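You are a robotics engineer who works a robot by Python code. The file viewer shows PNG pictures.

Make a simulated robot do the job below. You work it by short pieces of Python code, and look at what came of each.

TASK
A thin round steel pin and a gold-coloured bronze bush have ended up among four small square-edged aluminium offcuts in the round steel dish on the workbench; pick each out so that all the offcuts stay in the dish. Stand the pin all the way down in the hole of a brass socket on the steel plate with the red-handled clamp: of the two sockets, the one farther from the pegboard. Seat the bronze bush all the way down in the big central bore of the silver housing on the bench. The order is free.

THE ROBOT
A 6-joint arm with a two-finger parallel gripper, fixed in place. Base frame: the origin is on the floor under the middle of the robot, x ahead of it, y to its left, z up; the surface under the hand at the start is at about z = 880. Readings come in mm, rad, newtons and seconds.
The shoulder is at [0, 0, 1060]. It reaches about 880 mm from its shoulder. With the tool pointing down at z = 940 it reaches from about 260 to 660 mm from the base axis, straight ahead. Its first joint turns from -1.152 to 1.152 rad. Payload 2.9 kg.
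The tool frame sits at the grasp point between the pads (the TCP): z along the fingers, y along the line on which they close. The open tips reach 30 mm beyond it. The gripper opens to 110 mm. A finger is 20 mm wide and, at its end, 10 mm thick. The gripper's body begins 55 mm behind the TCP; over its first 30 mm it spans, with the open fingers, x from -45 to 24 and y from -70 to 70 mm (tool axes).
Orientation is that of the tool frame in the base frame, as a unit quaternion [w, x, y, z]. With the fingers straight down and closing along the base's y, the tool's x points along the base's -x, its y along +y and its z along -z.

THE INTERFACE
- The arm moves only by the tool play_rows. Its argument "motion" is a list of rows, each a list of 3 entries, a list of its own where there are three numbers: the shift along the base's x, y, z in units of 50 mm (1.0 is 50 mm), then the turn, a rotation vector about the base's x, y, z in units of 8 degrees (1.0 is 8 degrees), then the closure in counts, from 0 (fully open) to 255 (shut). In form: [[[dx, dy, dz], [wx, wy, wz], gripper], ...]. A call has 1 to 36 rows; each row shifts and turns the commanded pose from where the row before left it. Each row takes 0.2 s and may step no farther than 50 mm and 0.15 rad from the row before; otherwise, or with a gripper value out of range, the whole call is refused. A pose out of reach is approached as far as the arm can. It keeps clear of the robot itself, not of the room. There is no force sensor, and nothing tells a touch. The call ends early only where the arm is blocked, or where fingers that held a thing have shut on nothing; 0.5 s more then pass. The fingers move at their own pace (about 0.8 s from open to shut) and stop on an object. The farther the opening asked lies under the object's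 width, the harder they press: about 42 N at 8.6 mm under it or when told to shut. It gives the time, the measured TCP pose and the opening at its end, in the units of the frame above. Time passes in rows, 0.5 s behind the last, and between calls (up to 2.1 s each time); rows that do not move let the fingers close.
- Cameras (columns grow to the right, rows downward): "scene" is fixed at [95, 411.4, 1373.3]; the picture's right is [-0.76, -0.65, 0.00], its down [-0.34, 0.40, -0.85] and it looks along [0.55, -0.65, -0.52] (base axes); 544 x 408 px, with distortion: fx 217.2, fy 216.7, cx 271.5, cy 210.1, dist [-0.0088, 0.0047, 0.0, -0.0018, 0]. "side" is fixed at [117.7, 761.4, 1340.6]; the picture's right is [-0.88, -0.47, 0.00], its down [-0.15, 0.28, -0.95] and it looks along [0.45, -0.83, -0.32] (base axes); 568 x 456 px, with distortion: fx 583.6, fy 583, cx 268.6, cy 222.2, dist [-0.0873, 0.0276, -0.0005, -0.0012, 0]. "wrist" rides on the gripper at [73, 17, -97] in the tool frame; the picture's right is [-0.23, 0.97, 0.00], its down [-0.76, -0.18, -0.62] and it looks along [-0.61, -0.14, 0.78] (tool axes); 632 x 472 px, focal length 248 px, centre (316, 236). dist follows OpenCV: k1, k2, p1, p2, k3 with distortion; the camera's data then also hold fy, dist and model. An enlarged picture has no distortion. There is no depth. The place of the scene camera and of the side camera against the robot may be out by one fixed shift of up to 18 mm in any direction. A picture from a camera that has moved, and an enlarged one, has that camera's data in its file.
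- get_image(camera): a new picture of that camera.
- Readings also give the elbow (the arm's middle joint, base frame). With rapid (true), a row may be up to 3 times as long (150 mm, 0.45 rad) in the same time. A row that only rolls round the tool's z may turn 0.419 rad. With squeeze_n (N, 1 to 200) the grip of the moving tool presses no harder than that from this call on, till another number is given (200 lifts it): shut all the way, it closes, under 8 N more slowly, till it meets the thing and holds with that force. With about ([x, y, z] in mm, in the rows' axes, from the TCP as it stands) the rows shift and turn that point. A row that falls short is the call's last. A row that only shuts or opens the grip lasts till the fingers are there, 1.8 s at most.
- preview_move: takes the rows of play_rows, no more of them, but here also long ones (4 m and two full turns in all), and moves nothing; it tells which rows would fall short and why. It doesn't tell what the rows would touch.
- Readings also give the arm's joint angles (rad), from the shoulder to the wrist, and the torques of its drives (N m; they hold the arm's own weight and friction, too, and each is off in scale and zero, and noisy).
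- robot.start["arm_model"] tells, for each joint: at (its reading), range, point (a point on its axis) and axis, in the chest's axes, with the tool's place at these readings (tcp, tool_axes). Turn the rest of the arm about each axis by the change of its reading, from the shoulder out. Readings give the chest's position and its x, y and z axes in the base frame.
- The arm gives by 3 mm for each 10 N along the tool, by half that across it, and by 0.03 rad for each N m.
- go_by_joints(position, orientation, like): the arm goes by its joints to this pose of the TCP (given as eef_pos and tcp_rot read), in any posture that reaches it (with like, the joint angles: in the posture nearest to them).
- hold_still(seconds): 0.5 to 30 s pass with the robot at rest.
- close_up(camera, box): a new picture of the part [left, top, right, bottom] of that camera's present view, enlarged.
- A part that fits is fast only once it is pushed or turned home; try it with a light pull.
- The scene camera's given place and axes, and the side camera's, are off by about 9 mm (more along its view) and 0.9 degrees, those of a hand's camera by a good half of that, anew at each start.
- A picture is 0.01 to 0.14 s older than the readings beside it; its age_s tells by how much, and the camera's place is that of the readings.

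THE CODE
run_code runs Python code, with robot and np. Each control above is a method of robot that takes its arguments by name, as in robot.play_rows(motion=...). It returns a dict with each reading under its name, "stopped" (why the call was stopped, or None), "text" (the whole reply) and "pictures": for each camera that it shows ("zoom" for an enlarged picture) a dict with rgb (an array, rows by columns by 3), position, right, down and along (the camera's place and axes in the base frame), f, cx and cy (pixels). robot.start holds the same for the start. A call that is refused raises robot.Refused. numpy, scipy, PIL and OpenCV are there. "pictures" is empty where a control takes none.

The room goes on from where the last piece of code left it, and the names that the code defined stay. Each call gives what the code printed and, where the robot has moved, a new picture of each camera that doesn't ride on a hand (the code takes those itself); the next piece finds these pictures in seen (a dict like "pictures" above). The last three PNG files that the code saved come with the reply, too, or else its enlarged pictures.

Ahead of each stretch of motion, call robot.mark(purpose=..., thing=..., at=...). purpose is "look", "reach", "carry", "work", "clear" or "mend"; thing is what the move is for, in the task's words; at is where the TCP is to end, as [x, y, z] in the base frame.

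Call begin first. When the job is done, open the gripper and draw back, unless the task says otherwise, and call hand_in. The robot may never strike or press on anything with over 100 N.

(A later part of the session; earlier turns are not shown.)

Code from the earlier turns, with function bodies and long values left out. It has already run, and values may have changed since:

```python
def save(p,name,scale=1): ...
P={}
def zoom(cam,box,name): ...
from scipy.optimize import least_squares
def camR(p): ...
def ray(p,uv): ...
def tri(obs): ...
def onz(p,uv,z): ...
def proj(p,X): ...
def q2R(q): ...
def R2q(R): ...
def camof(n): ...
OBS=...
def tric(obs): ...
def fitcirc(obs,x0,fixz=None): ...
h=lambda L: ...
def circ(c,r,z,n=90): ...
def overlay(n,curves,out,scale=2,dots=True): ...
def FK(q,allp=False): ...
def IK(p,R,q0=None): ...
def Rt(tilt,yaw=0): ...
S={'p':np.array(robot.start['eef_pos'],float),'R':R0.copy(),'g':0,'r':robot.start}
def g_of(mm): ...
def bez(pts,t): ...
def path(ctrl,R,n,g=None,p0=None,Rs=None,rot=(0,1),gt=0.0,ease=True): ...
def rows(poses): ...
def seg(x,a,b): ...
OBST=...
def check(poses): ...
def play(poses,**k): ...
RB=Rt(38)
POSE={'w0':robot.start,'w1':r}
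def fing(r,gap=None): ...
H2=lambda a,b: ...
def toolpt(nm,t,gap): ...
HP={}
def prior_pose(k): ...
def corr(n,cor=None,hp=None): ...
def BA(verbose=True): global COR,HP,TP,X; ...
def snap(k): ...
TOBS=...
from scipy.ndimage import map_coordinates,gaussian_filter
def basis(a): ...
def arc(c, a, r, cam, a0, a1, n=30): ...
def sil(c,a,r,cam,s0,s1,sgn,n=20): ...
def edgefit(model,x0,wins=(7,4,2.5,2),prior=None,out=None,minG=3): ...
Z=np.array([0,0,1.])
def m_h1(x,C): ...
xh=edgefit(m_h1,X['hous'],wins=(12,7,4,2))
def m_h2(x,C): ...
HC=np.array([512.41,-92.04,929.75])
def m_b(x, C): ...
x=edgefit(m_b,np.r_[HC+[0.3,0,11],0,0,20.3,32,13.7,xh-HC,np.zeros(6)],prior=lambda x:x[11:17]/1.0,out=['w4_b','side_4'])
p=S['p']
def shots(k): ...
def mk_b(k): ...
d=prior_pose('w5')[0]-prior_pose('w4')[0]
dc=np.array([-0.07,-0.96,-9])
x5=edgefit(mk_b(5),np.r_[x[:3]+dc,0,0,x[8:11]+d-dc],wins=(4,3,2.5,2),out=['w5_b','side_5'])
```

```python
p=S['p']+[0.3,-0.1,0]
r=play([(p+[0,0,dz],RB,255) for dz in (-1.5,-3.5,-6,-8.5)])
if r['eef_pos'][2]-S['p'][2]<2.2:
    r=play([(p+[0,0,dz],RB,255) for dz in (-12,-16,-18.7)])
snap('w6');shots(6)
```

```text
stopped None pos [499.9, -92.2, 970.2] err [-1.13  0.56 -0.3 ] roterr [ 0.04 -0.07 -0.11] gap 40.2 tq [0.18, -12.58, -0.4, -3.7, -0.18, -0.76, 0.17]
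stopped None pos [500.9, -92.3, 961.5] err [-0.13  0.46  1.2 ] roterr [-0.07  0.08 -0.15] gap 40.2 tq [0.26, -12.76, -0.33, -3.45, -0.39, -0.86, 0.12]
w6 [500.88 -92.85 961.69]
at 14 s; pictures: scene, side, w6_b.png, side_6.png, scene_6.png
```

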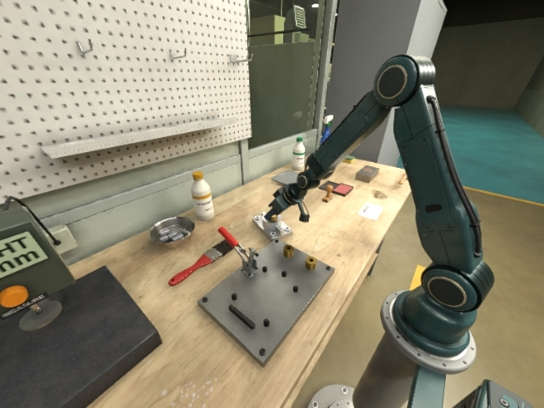

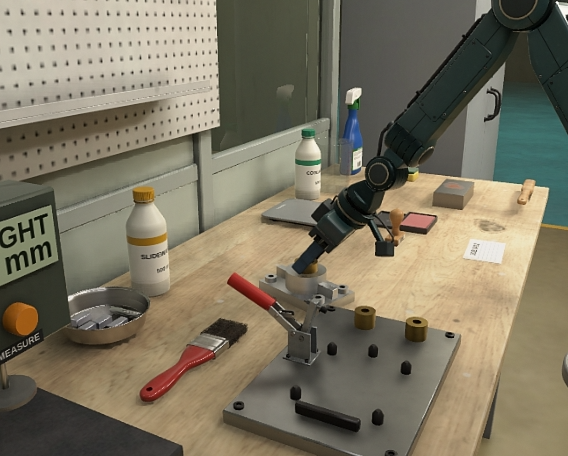

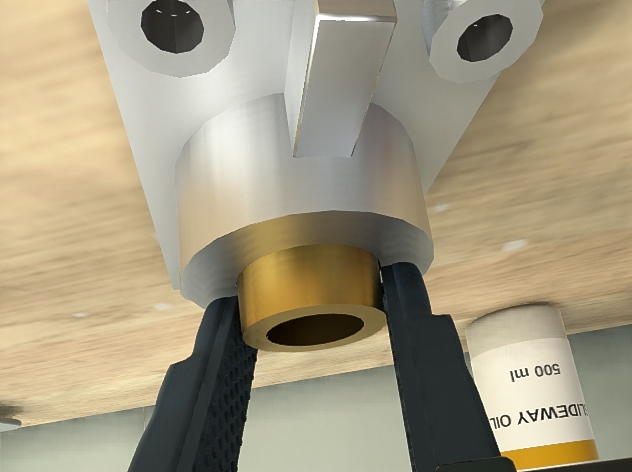

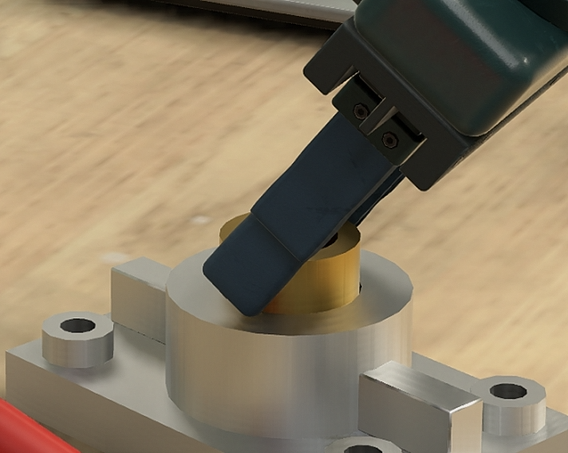

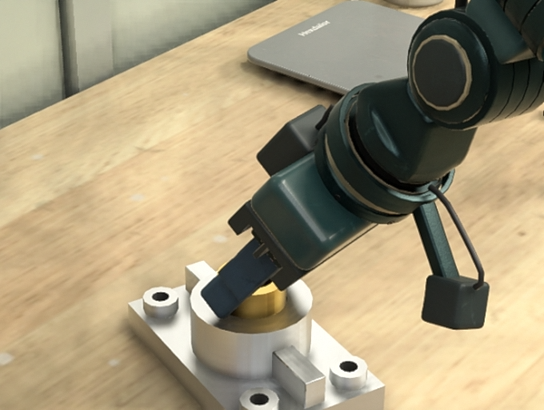

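```python
robot.mark(purpose='clear',thing='bronze bush',at=S['p'].tolist())
r=play([(S['p'],RB,g_of(46))]);snap('w7');shots(7)
for n in ['w7_b','side_7','scene_7']: save(P[n],n+'.png',2)
```

```text
stopped None pos [501.1, -92.4, 961.8] err [0.07 0.36 1.5 ] roterr [-0.07 -0.17 -0.15] gap 46.3 tq [0.15, -11.99, -0.49, -2.46, -0.4, -0.54, 0.13]
w7 [501.04 -92.95 961.97]
at 15 s; pictures: scene, side, w7_b.png, side_7.png, scene_7.png
```

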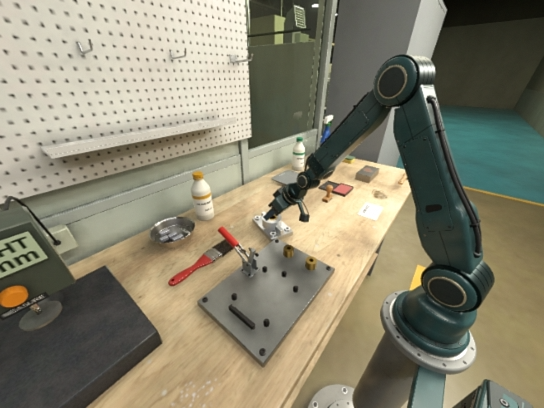

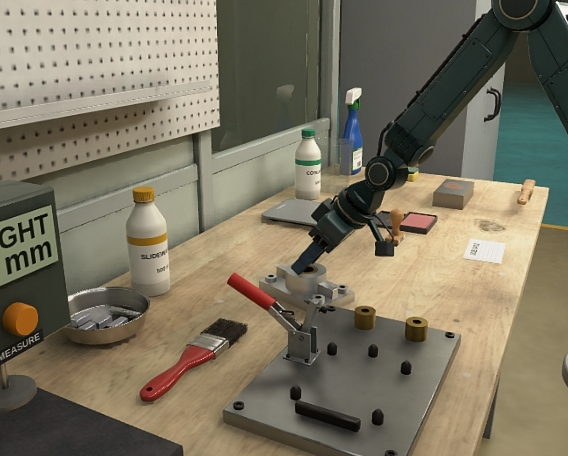

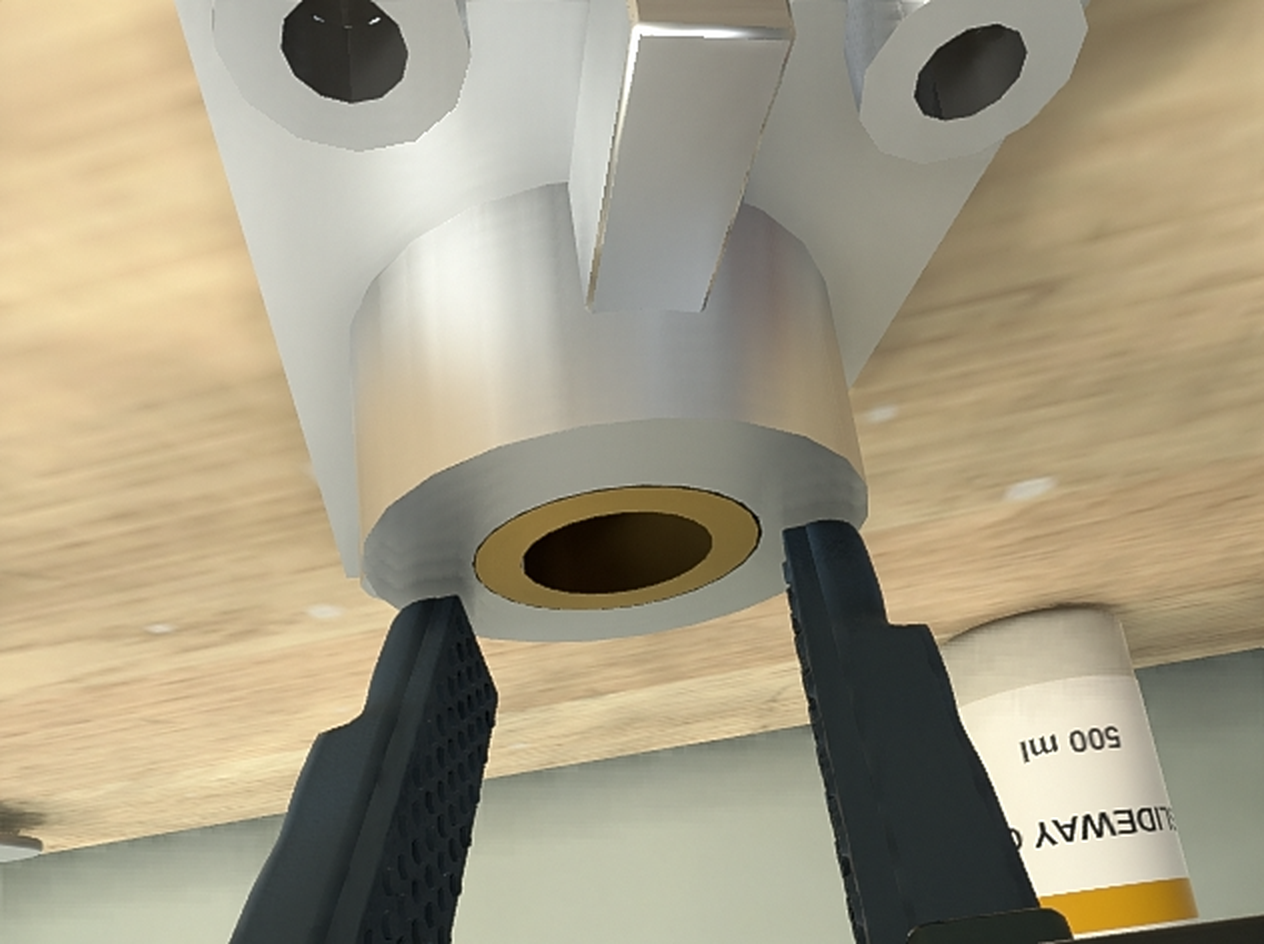

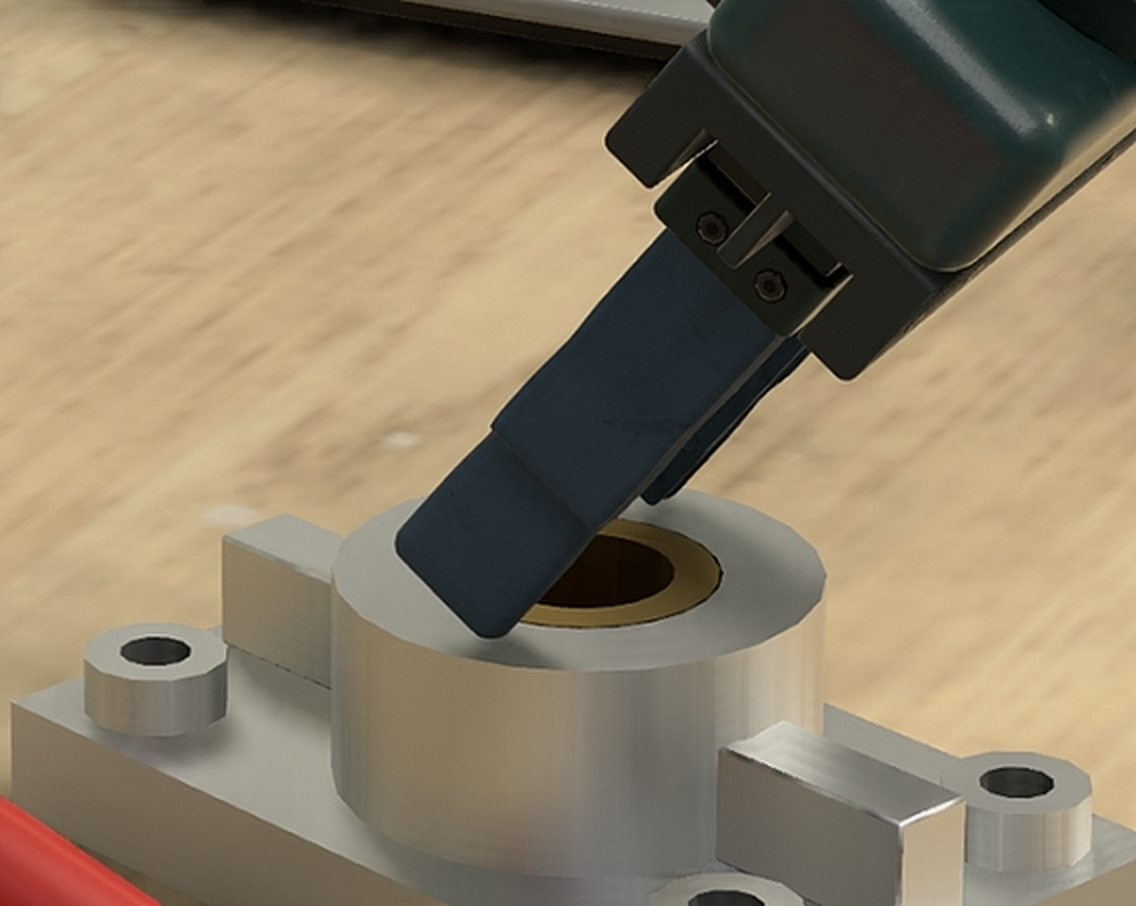

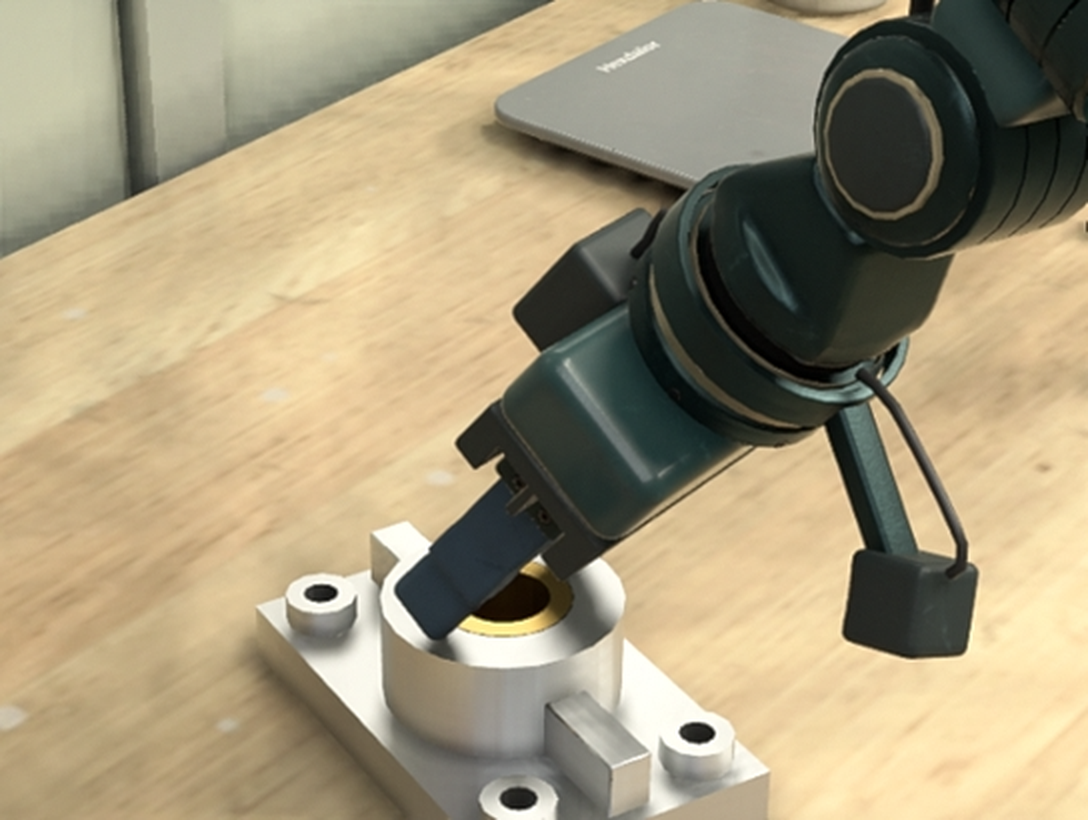

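```python
def m_s(x,C):
    n='w7_b';c=C(n);o=x[3:6]
    return [(n,arc(HC+o,Z,35.76,c,-60,60,40)),(n,arc(HC+o,Z,35.76,c,140,220,30)),(n,arc(x[:3]+o,Z,13.73,c,-180,175,50)),('side_7',arc(x[:3]+[-.09,0,-.12],Z,13.73,C('side_7'),-15,150))]
xs=edgefit(m_s,np.r_[HC,0,-1,0],wins=(4,3,2));print('bush top rel housing top',xs[:3]-HC)
save(zoom('side',[62,272,156,348],'side_d7'),'side_d7.png',2);save(zoom('scene',[145,208,200,250],'scene_d7'),'scene_d7.png',2)
```

```text
n 148 med 0.12 sd [0.07 0.08 0.04 0.13 0.07 0.07]
bush top rel housing top [-0.1  -0.15  0.06]
at 15 s; pictures: side_d7.png, scene_d7.png
```

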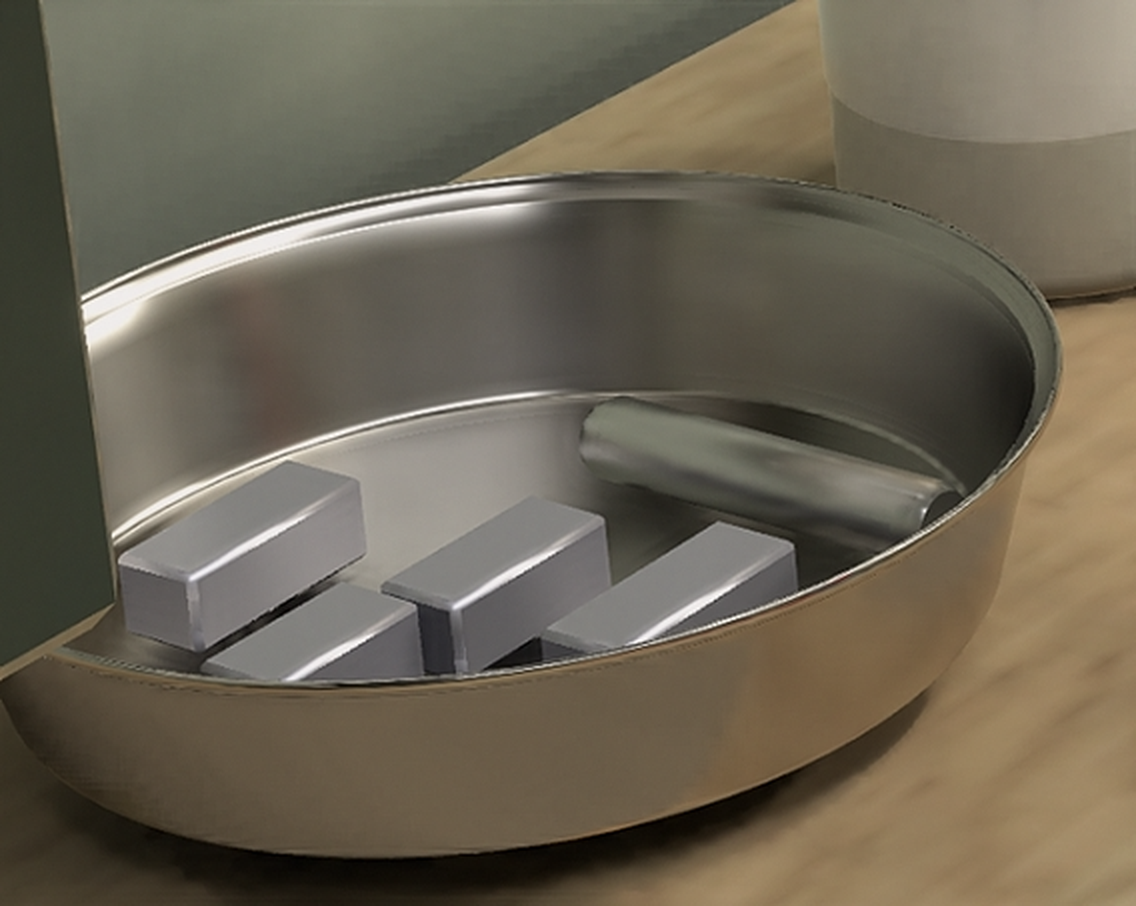

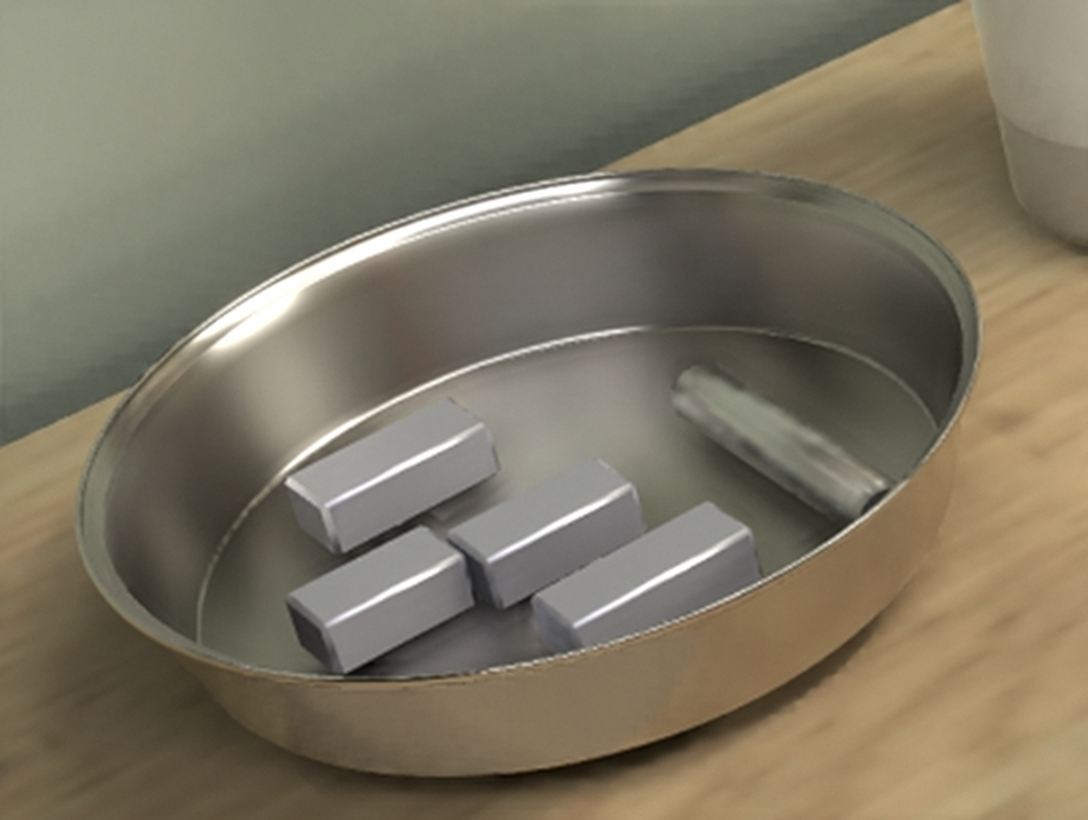

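```python
POSE_ALL=dict(POSE)
for k in ['w3','w5','w6']: POSE.pop(k)
OBS['hous']=[(n,proj(corr(n),HC)[0]) for n in ['side_hous','scene_sock','w0_hous']]+[('w4_b',proj(corr('w4_b'),HC+x[8:11])[0]),('w7_b',proj(corr('w7_b'),HC+xs[3:6])[0])]
OBS['h1']+=[('w7_b',H2(345,48)),('side_4',H2(1016,782)),('scene_4',H2(696,732))];OBS['h3']+=[('w7_b',H2(970,73.5)),('scene_4',H2(518,798))];OBS['h2']+=[('side_4',H2(155,650)),('scene_4',H2(321,593))]
BA()
def m_p(x,C):
    A=np.array([x[0],x[1],x[4]]);Bq=np.array([x[2],x[3],x[4]]);a=(Bq-A)/np.linalg.norm(Bq-A);L=[]
    for n in ['side_d7','scene_d7']:
        c=C(n);L+=[(n,sil(A,a,6,c,4,52,1,40)),(n,sil(A,a,6,c,4,52,-1,40)),(n,arc(A,a,5.6,c,-70,70,15))]
    return L
a0=tric([('side_d7',H2(604,436)),('scene_d7',H2(692,391))])[0];b0=tric([('side_d7',H2(942,525)),('scene_d7',H2(877,512))])[0];print(a0,b0)
xp=edgefit(m_p,[a0[0],a0[1],b0[0],b0[1],899.6],prior=lambda x:[(x[2]-b0[0])*3,(x[4]-899.6)*3],out=['side_d7','scene_d7'],minG=1.5);print(xp)
```

```text
22.231980889993753
[[ -4.36   8.61   0.09   4.25  -2.88   6.69]
 [ -8.46   0.42  -9.56 -11.91  18.5    5.07]
 [  2.2   -4.04  -2.72  -2.84  -8.87  -9.98]]
[  23.33   45.88   25.17  -64.05    9.73   29.97    0.74   29.66   12.74 -105.83]
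[[ 0.11 -0.47 -0.01 -1.27  0.03 -0.53]
 [ 0.47  0.08  0.2  -0.15  0.03 -0.27]
 [-0.52 -0.16  0.08 -0.32 -0.06  0.86]
 [ 0.18  0.3   0.2   0.27 -0.2   0.06]
 [-0.27  0.19 -0.7   0.08  0.11 -0.12]]
sockA [290.71  -0.11 925.28] [0.62 0.56 0.39]
sockB [370.6   -0.17 925.28] [0.44 0.46 0.24]
hous [512.38 -92.48 930.36] [0.21 0.14 0.19 0.48 0.49]
screw [435.3  -25.   904.21] [0.23 0.82 0.14]
h1 [ 446.68 -100.39  907.3 ] [0.19 0.41 0.3  0.19 0.23 0.9 ]
h2 [578.02 -84.53 907.42] [0.14 0.29 0.11 0.07 0.15]
h3 [467.32 -43.99 907.31] [0.28 0.36 0.13 0.36]
c1 [ 295.23 -393.82  882.36] [0.2  0.18 0.04]
c2 [ 302.18 -520.41  882.55] [0.69 0.69 0.14]
c3 [ 226.34 -523.    883.86] [0.57 0.18 0.29]
c4 [ 219.71 -398.67  882.32] [0.81 0.69 0.11]
knob [ 451.17 -431.52  940.83] [0.37 0.66 0.28]
bhole [560.31 280.22 894.45] [0.6  0.79 0.25]
bush [773.09 151.15 925.91] [0.86 0.23 0.36 0.35]
blk1 [ 361.6  -732.58  922.52] [0.26 0.3 ]
blk2 [ 361.59 -896.8   921.13] [0.37 0.43]
peg2 [330.69  77.05 916.21] [0.68 0.45 0.59]
o1a [777.5  173.37 906.37] [0.14 0.05 0.51 0.35]
o2a [740.46 166.3  906.3 ] [0.21 0.82 0.44 0.44]
o3a [712.91 160.73 906.2 ] [0.24 0.31 0.21]
o4a [745.94 195.99 906.19] [0.36 0.37 0.56 0.52]
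o4d [746.34 220.44 905.99] [0.15 0.3  0.1 ]
[0.13 0.39 0.29 0.2  0.13 0.26 0.13 0.13 0.07 0.26 0.28 0.23 0.22 0.06 0.14 0.49 0.45 0.56 0.55 0.45 0.78 0.63 0.55 0.47 1.41 0.47 0.28 0.65 0.32
 0.38 0.05 0.33 0.61 0.27 0.07 1.67 0.83 0.33]
[751.85 140.35 900.97] [692.68 139.41 901.41]
n 119 med 0.18 sd [0.13 0.09 0.17 0.11 0.07]
[752.7  138.51 692.68 137.96 899.95]
at 15 s; pictures: o1.png, o2.png
```

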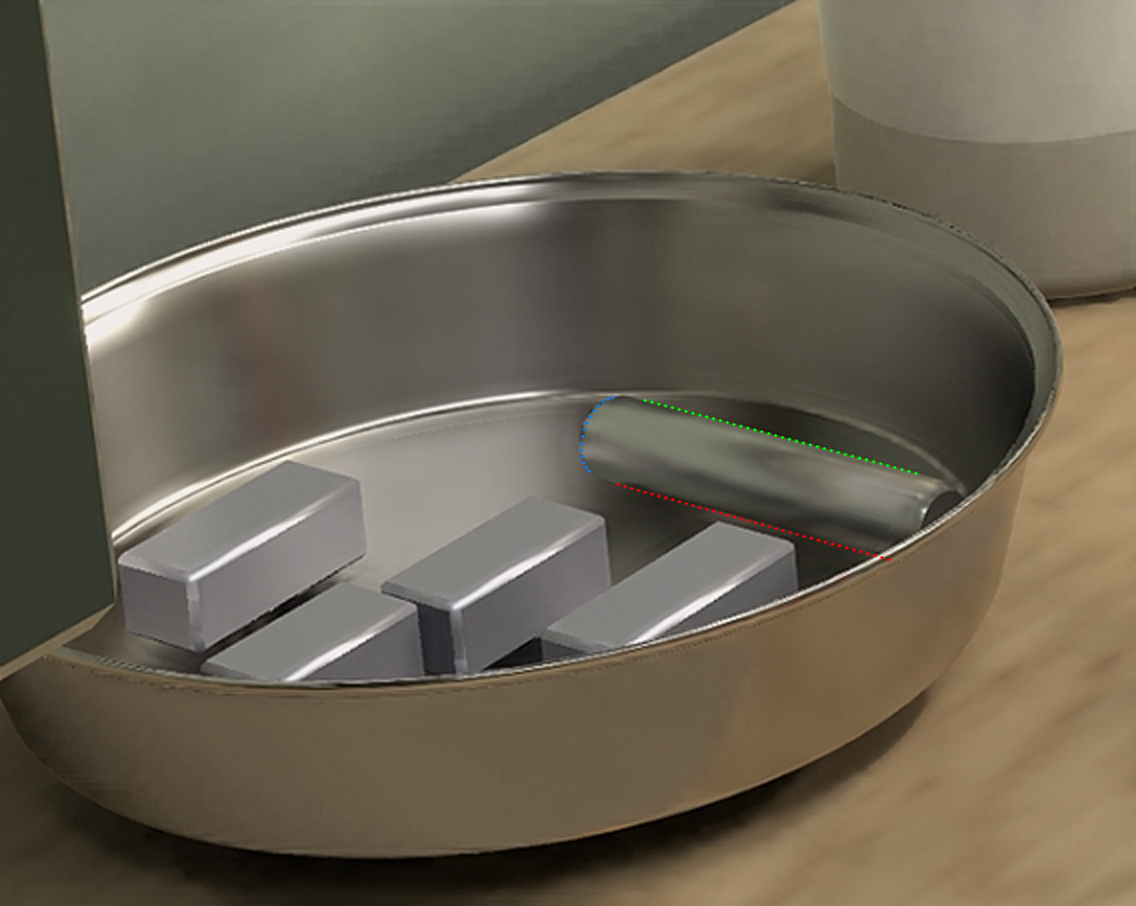

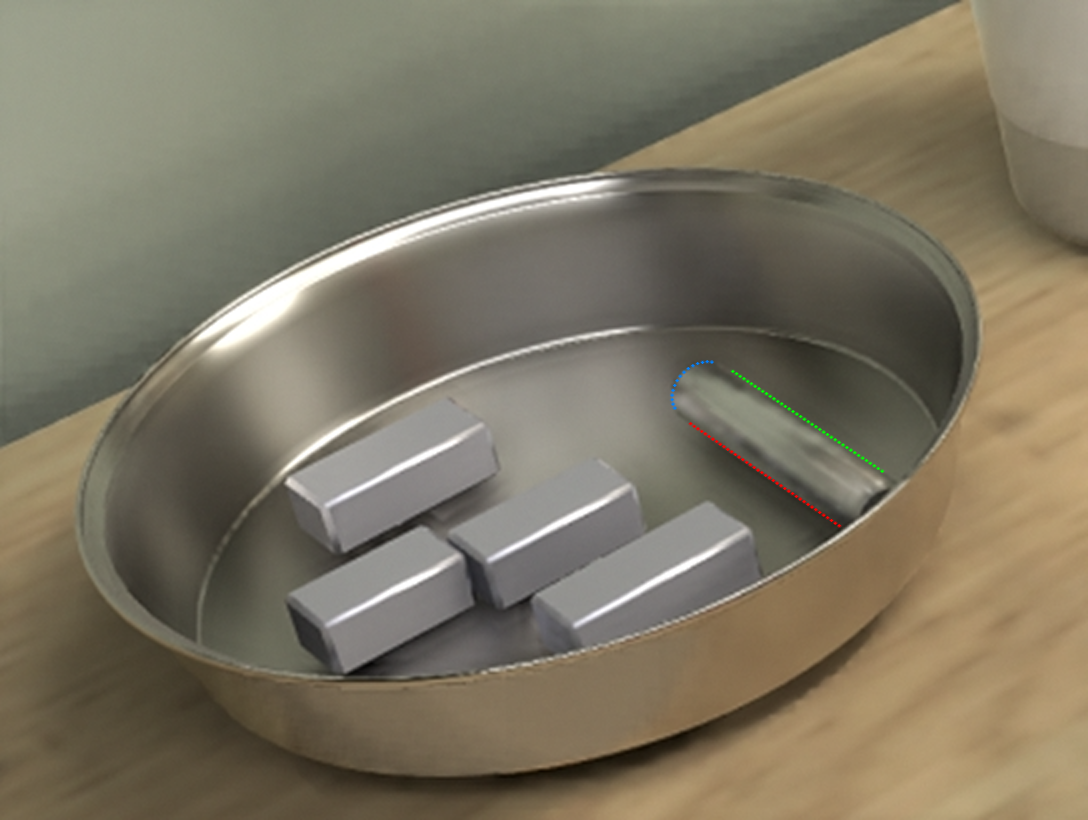

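```python
OBST['handle']=([531,122,995],[440,122,937],10)
RP=Rt(38,0.6)
GP=np.array([722,138.8,895.0])-RP@[9.8,0,30];print(GP)
PRE=GP+[0.5,0,22]
pp=path([S['p']+[0,0,95],[670,90,1085],PRE+[0,0,90],PRE],RP,17,g=g_of(20),gt=0.2)
check(pp);print([round(np.linalg.norm(x[0])*50) for x in rows(pp)])
```

```text
[711.25 138.69 924.67]
{'handle': (22, 'cam', 14), 'clamparm': (102, 'cam', 7), 'bottle': (49, 'tip', 9)} max step 38.56389868211512 0.0008155053594297135 q [-0.25  0.98  0.    1.13  0.15  0.38  0.13]
every row is in reach
[10, 14, 19, 24, 30, 35, 38, 39, 37, 33, 28, 24, 20, 18, 16, 13, 10]
at 15 s; pictures: scene, side
```

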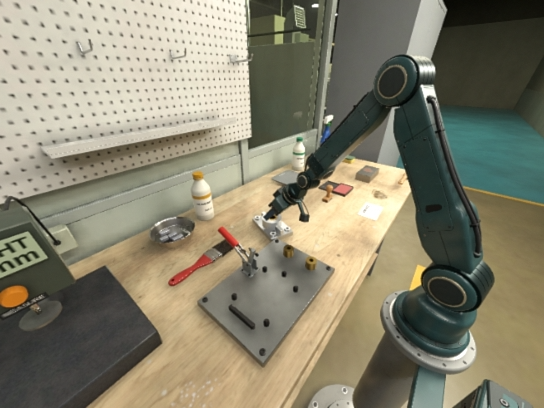

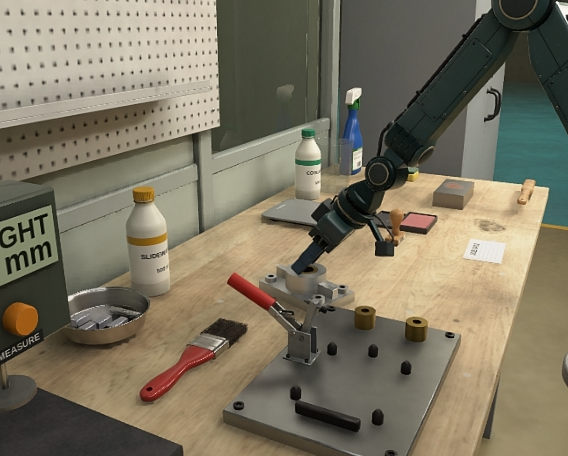

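```python
pp=path([S['p']+[0,0,95],[675,95,1090],PRE+[14,8,90],PRE],RP,17,g=g_of(20),gt=0.2)
robot.mark(purpose='reach',thing='steel pin',at=GP.tolist())
r=play(pp);snap('w8')
save(zoom('wrist',[190,40,450,260],'w8_p'),'w8_p.png',2);save(zoom('side',[72,268,166,343],'side_8'),'side_8.png',2);save(zoom('scene',[150,185,250,260],'scene_8'),'scene_8.png',2)
```

```text
stopped None pos [711.0, 138.4, 946.3] err [-0.75 -0.29 -0.37] roterr [ 0.07 -0.07 -0.09] gap 19.4 tq [0.61, -17.88, -0.39, -4.56, -0.02, -0.54, 0.1]
w8 [710.32 138.97 947.04]
at 19 s; pictures: scene, side, w8_p.png, side_8.png, scene_8.png
```

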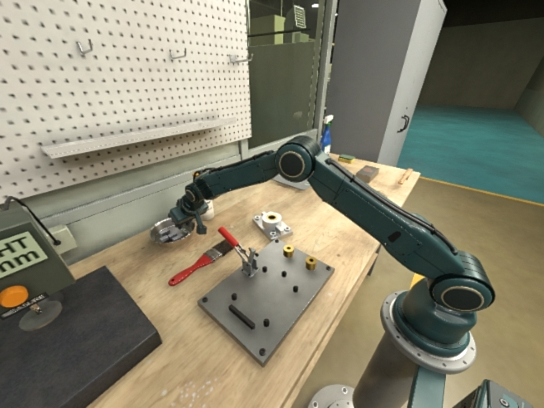

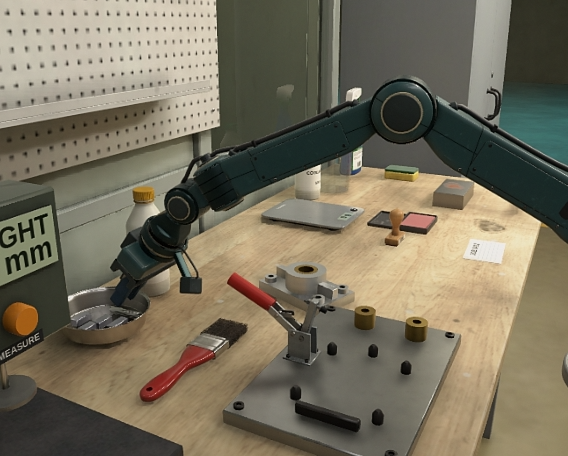

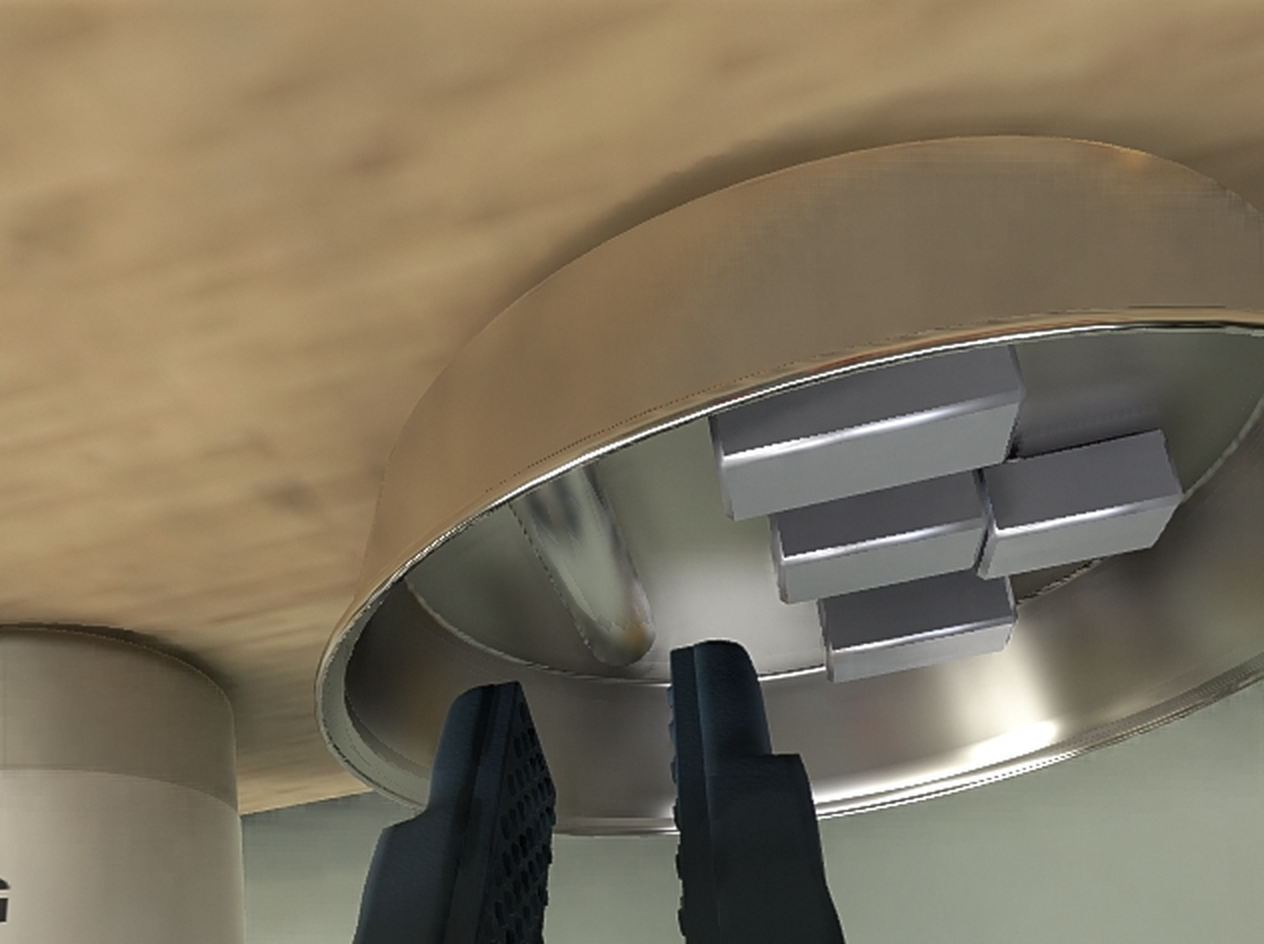

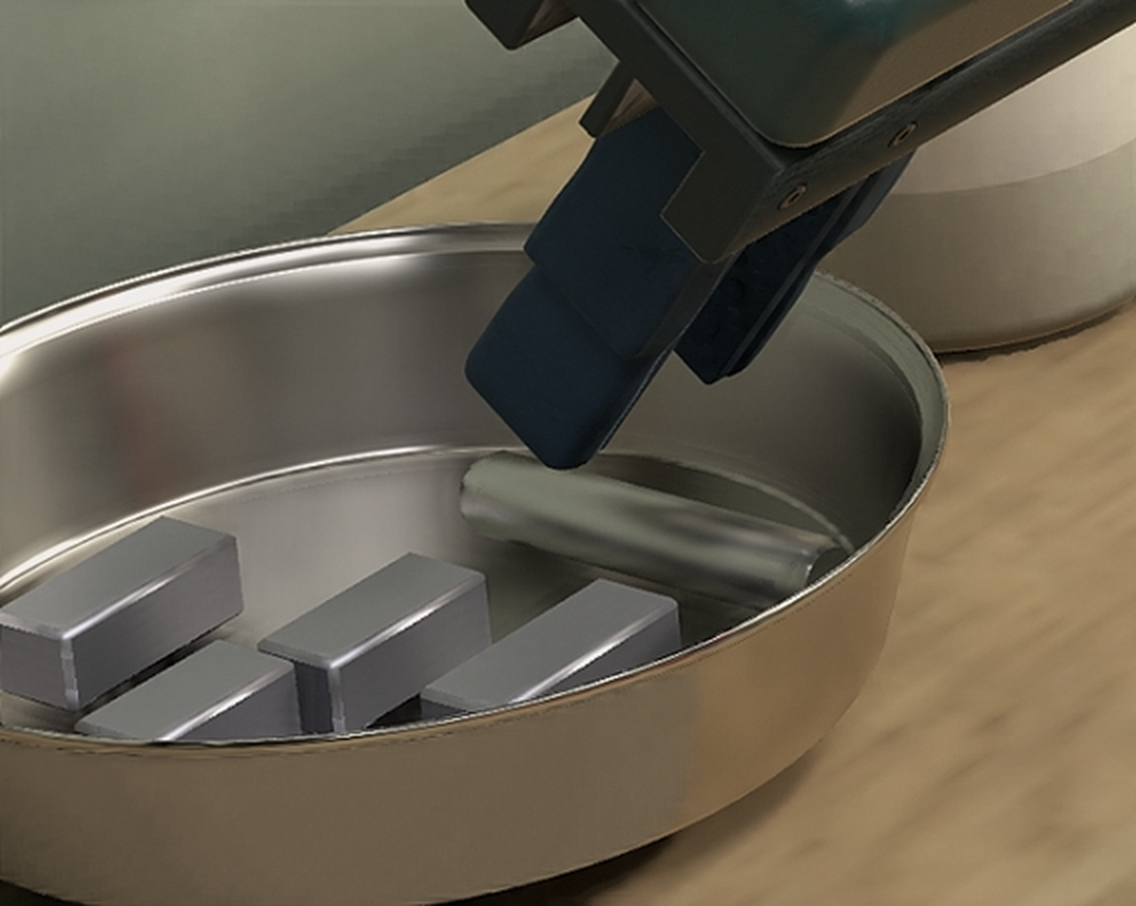

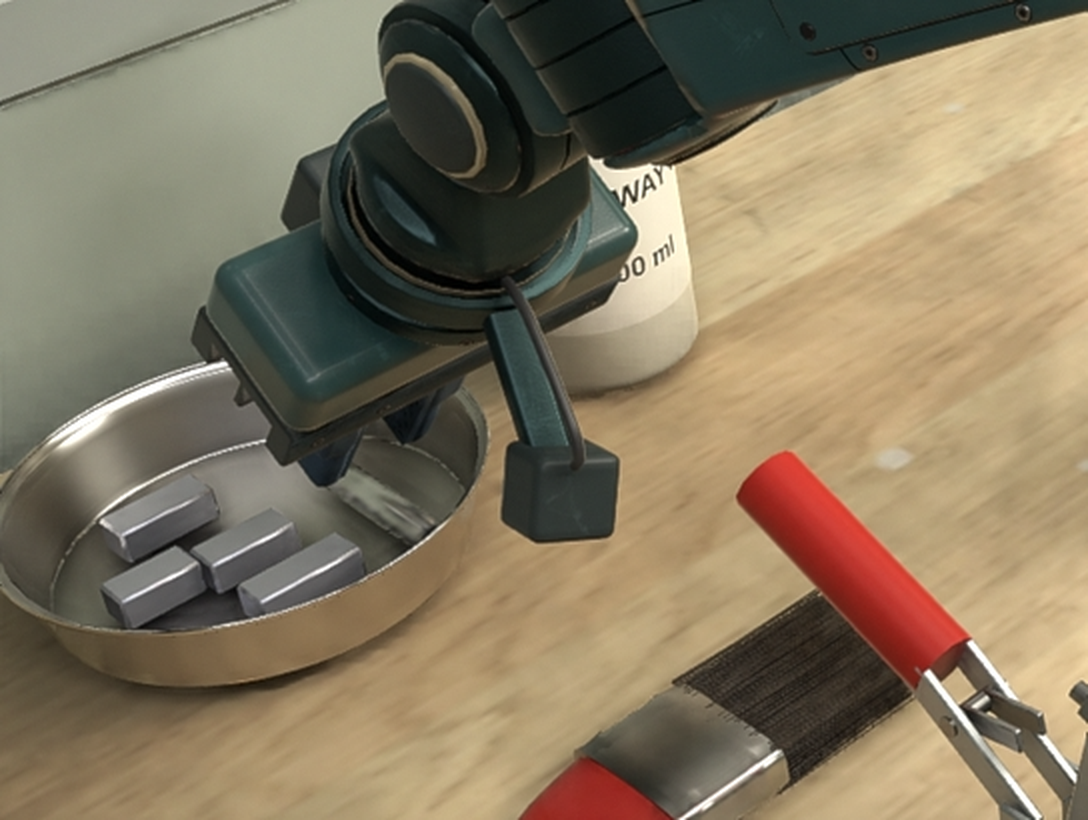

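```python
OBS['n1']=[('side_8',H2(163,517)),('scene_d7',H2(451,399)),('w8_p',H2(833,683))]
OBS['n2']=[('side_8',H2(411,553)),('scene_d7',H2(598,458)),('w8_p',H2(788,604))]
OBS['n3']=[('side_8',H2(599,578)),('scene_d7',H2(708,501)),('w8_p',H2(734,521))]
OBS['n4']=[('side_8',H2(220,640)),('scene_d7',H2(423,525)),('w8_p',H2(986,580))]
TOBS+=[('w8','side_8','s4',H2(793,197)),('w8','side_8','s3',H2(904,135)),('w8','side_8','f+-',H2(709,387)),('w8','w8_p','f+-',H2(518,679)),('w8','w8_p','f++',H2(671,648))]
BA(False);print([X[k] for k in ['n1','n2','n3','n4']],HP['w8'][0],S['p'])
def m_p(x,C):
    A=np.array([x[0],x[1],x[4]]);Bq=np.array([x[2],x[3],x[4]]);a=(Bq-A)/np.linalg.norm(Bq-A);L=[]
    for n,e in [('side_8',50),('w8_p',36)]:
        c=C(n);L+=[(n,sil(A,a,x[5],c,4,e,1,40)),(n,sil(A,a,x[5],c,4,e,-1,40)),(n,arc(A,a,x[5]-.6,c,-70,70,15))]
    return L
xp=edgefit(m_p,np.r_[xp[:5],6],prior=lambda x:[(x[2]-b0[0])*3],out=['w8_p','side_8'],minG=1.5);print(xp)
def m_r(x,C): return [('w8_p',arc(x[:3],Z,x[3],C('w8_p'),-130,-50)),('w8_p',arc(x[:3],Z,x[3],C('w8_p'),120,165)),('side_d7',arc(x[:3],Z,x[3],C('side_d7'),90,220)),('scene_d7',arc(x[:3],Z,x[3],C('scene_d7'),90,270))]
xr=edgefit(m_r,[740.7,171,921.3,75.2]);print(xr)
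for uv in [(345,690),(365,620),(400,775)]: print(np.linalg.norm(onz(corr('w8_p'),H2(*uv),xr[2]-1.5)[:2]-xr[:2]))
for c in [[10,-24,z] for z in (12,5,0,-5,-10)]:
    q=GP+RP@c;print(q,np.linalg.norm(q[:2]-xr[:2]))
```

```text
27.558136840427238
[[ -4.01   8.65  -0.41   4.17  -3.28   6.36]
 [ -8.16   0.48 -10.04 -11.99  18.     4.72]
 [  2.2   -4.04  -2.75  -2.63  -8.87 -10.03]]
[  23.33   45.9    25.18  -64.06    9.74   30.04    0.78   29.65   12.74 -105.85]
[[ 0.09 -0.52  0.03 -1.17  0.03 -0.08]
 [ 0.41  0.38  0.1   0.09 -0.1  -0.1 ]
 [-0.61  0.16 -0.03 -0.22 -0.2   0.96]
 [ 0.16  0.36  0.16  0.31 -0.17  0.07]
 [-0.31  0.25 -0.77  0.1   0.11 -0.11]
 [ 0.18 -0.92  0.27 -0.45  0.28 -0.71]]
[array([777.79, 173.24, 905.48]), array([740.46, 165.77, 905.67]), array([713.46, 159.66, 905.64]), array([745.38, 195.7 , 905.89])] [710.5  138.06 947.31] [711.75 138.69 946.67]
n 164 med 0.24 sd [0.1  0.05 0.17 0.11 0.05 0.02]
[752.7  138.87 692.68 138.25 899.85   5.94]
n 75 med 0.4 sd [0.12 0.08 0.09 0.08]
[740.76 171.76 921.44  74.43]
71.29264282054508
72.46915231133207
70.3679259729258
[711.01 114.68 909.06] 64.36732144150854
[706.7  114.64 914.58] 66.50778522499073
[703.62 114.61 918.52] 68.16247606224576
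[700.55 114.57 922.46] 69.91360913977313
[697.47 114.54 926.4 ] 71.75412389244057
at 19 s; pictures: o1.png, o2.png
```

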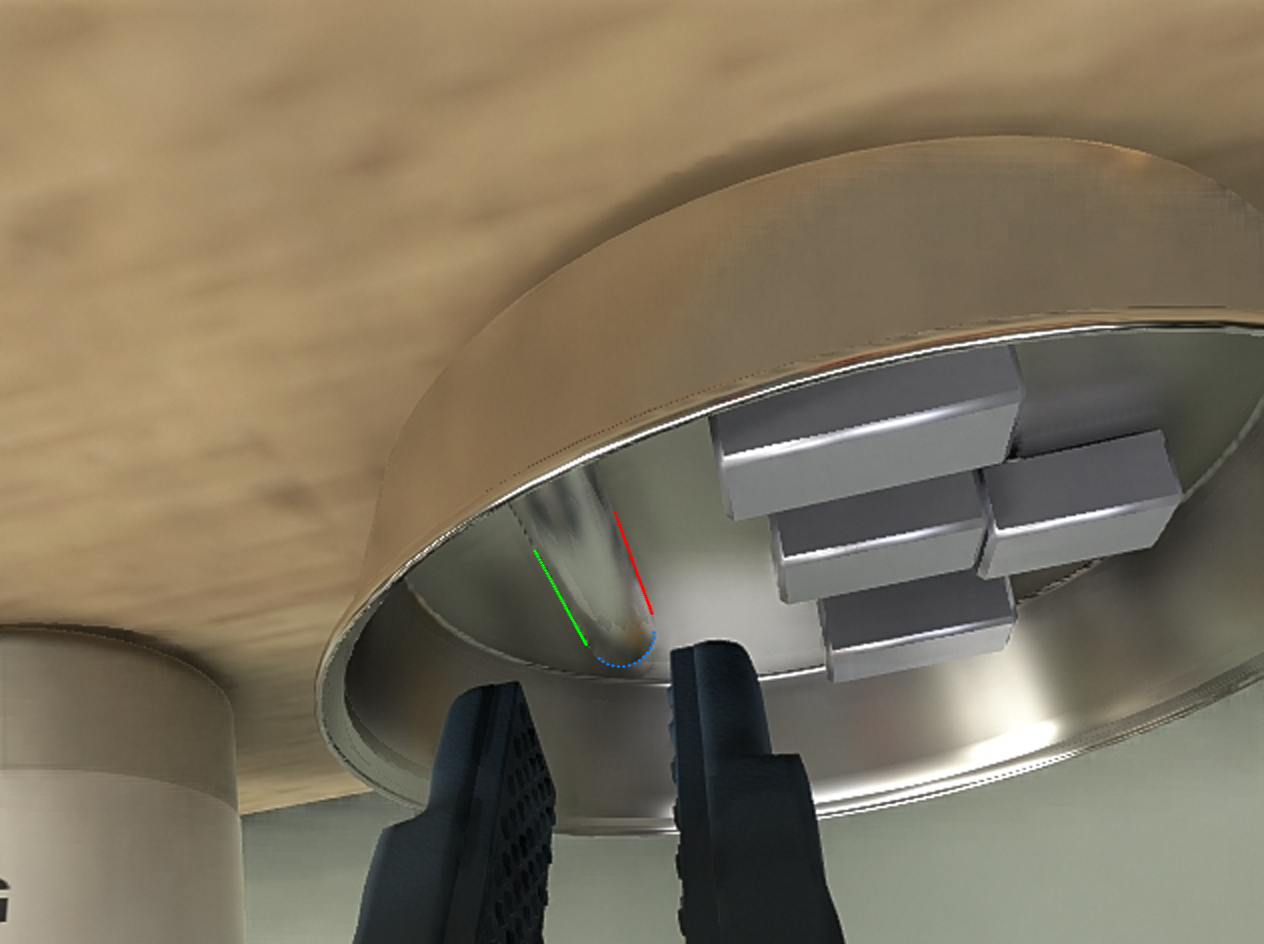

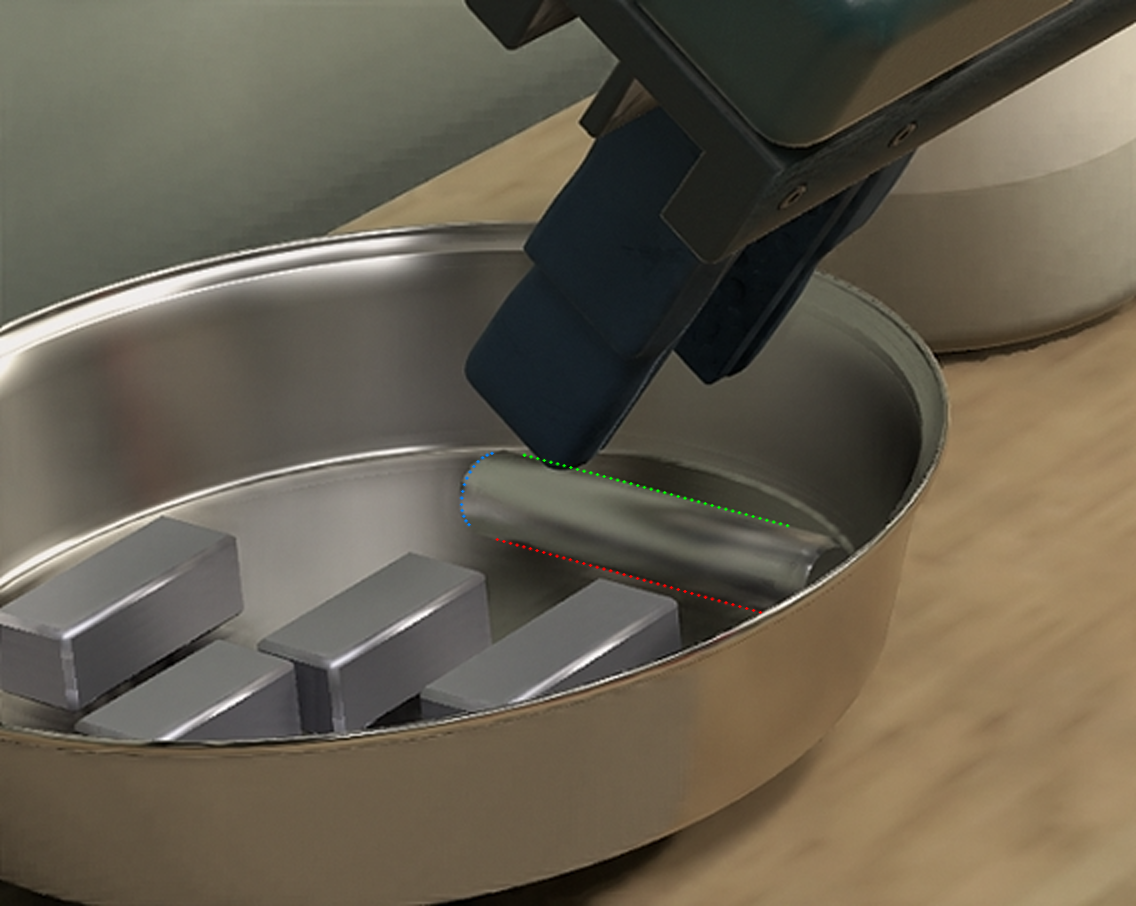

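```python
GP=np.array([722.5,138.6,894.8])-RP@[9.8,0,30]
off=S['p']-HP['w8'][0];print(GP,off)
r=play(path([GP+off+[0,0,8],GP+off],RP,5,g=g_of(16)));snap('w9')
save(zoom('wrist',[230,130,450,295],'w9_p'),'w9_p.png',2);save(zoom('side',[72,268,166,343],'side_9'),'side_9.png',2)
```

```text
[711.75 138.49 924.47] [ 1.25  0.63 -0.64]
stopped None pos [711.4, 138.5, 925.1] err [-1.6  -0.62  1.26] roterr [ 0.07 -0.07 -0.09] gap 16.4 tq [0.02, -19.39, -0.4, -4.15, 0.1, -0.58, 0.15]
w9 [711.71 138.49 924.86]
at 20 s; pictures: scene, side, w9_p.png, side_9.png
```

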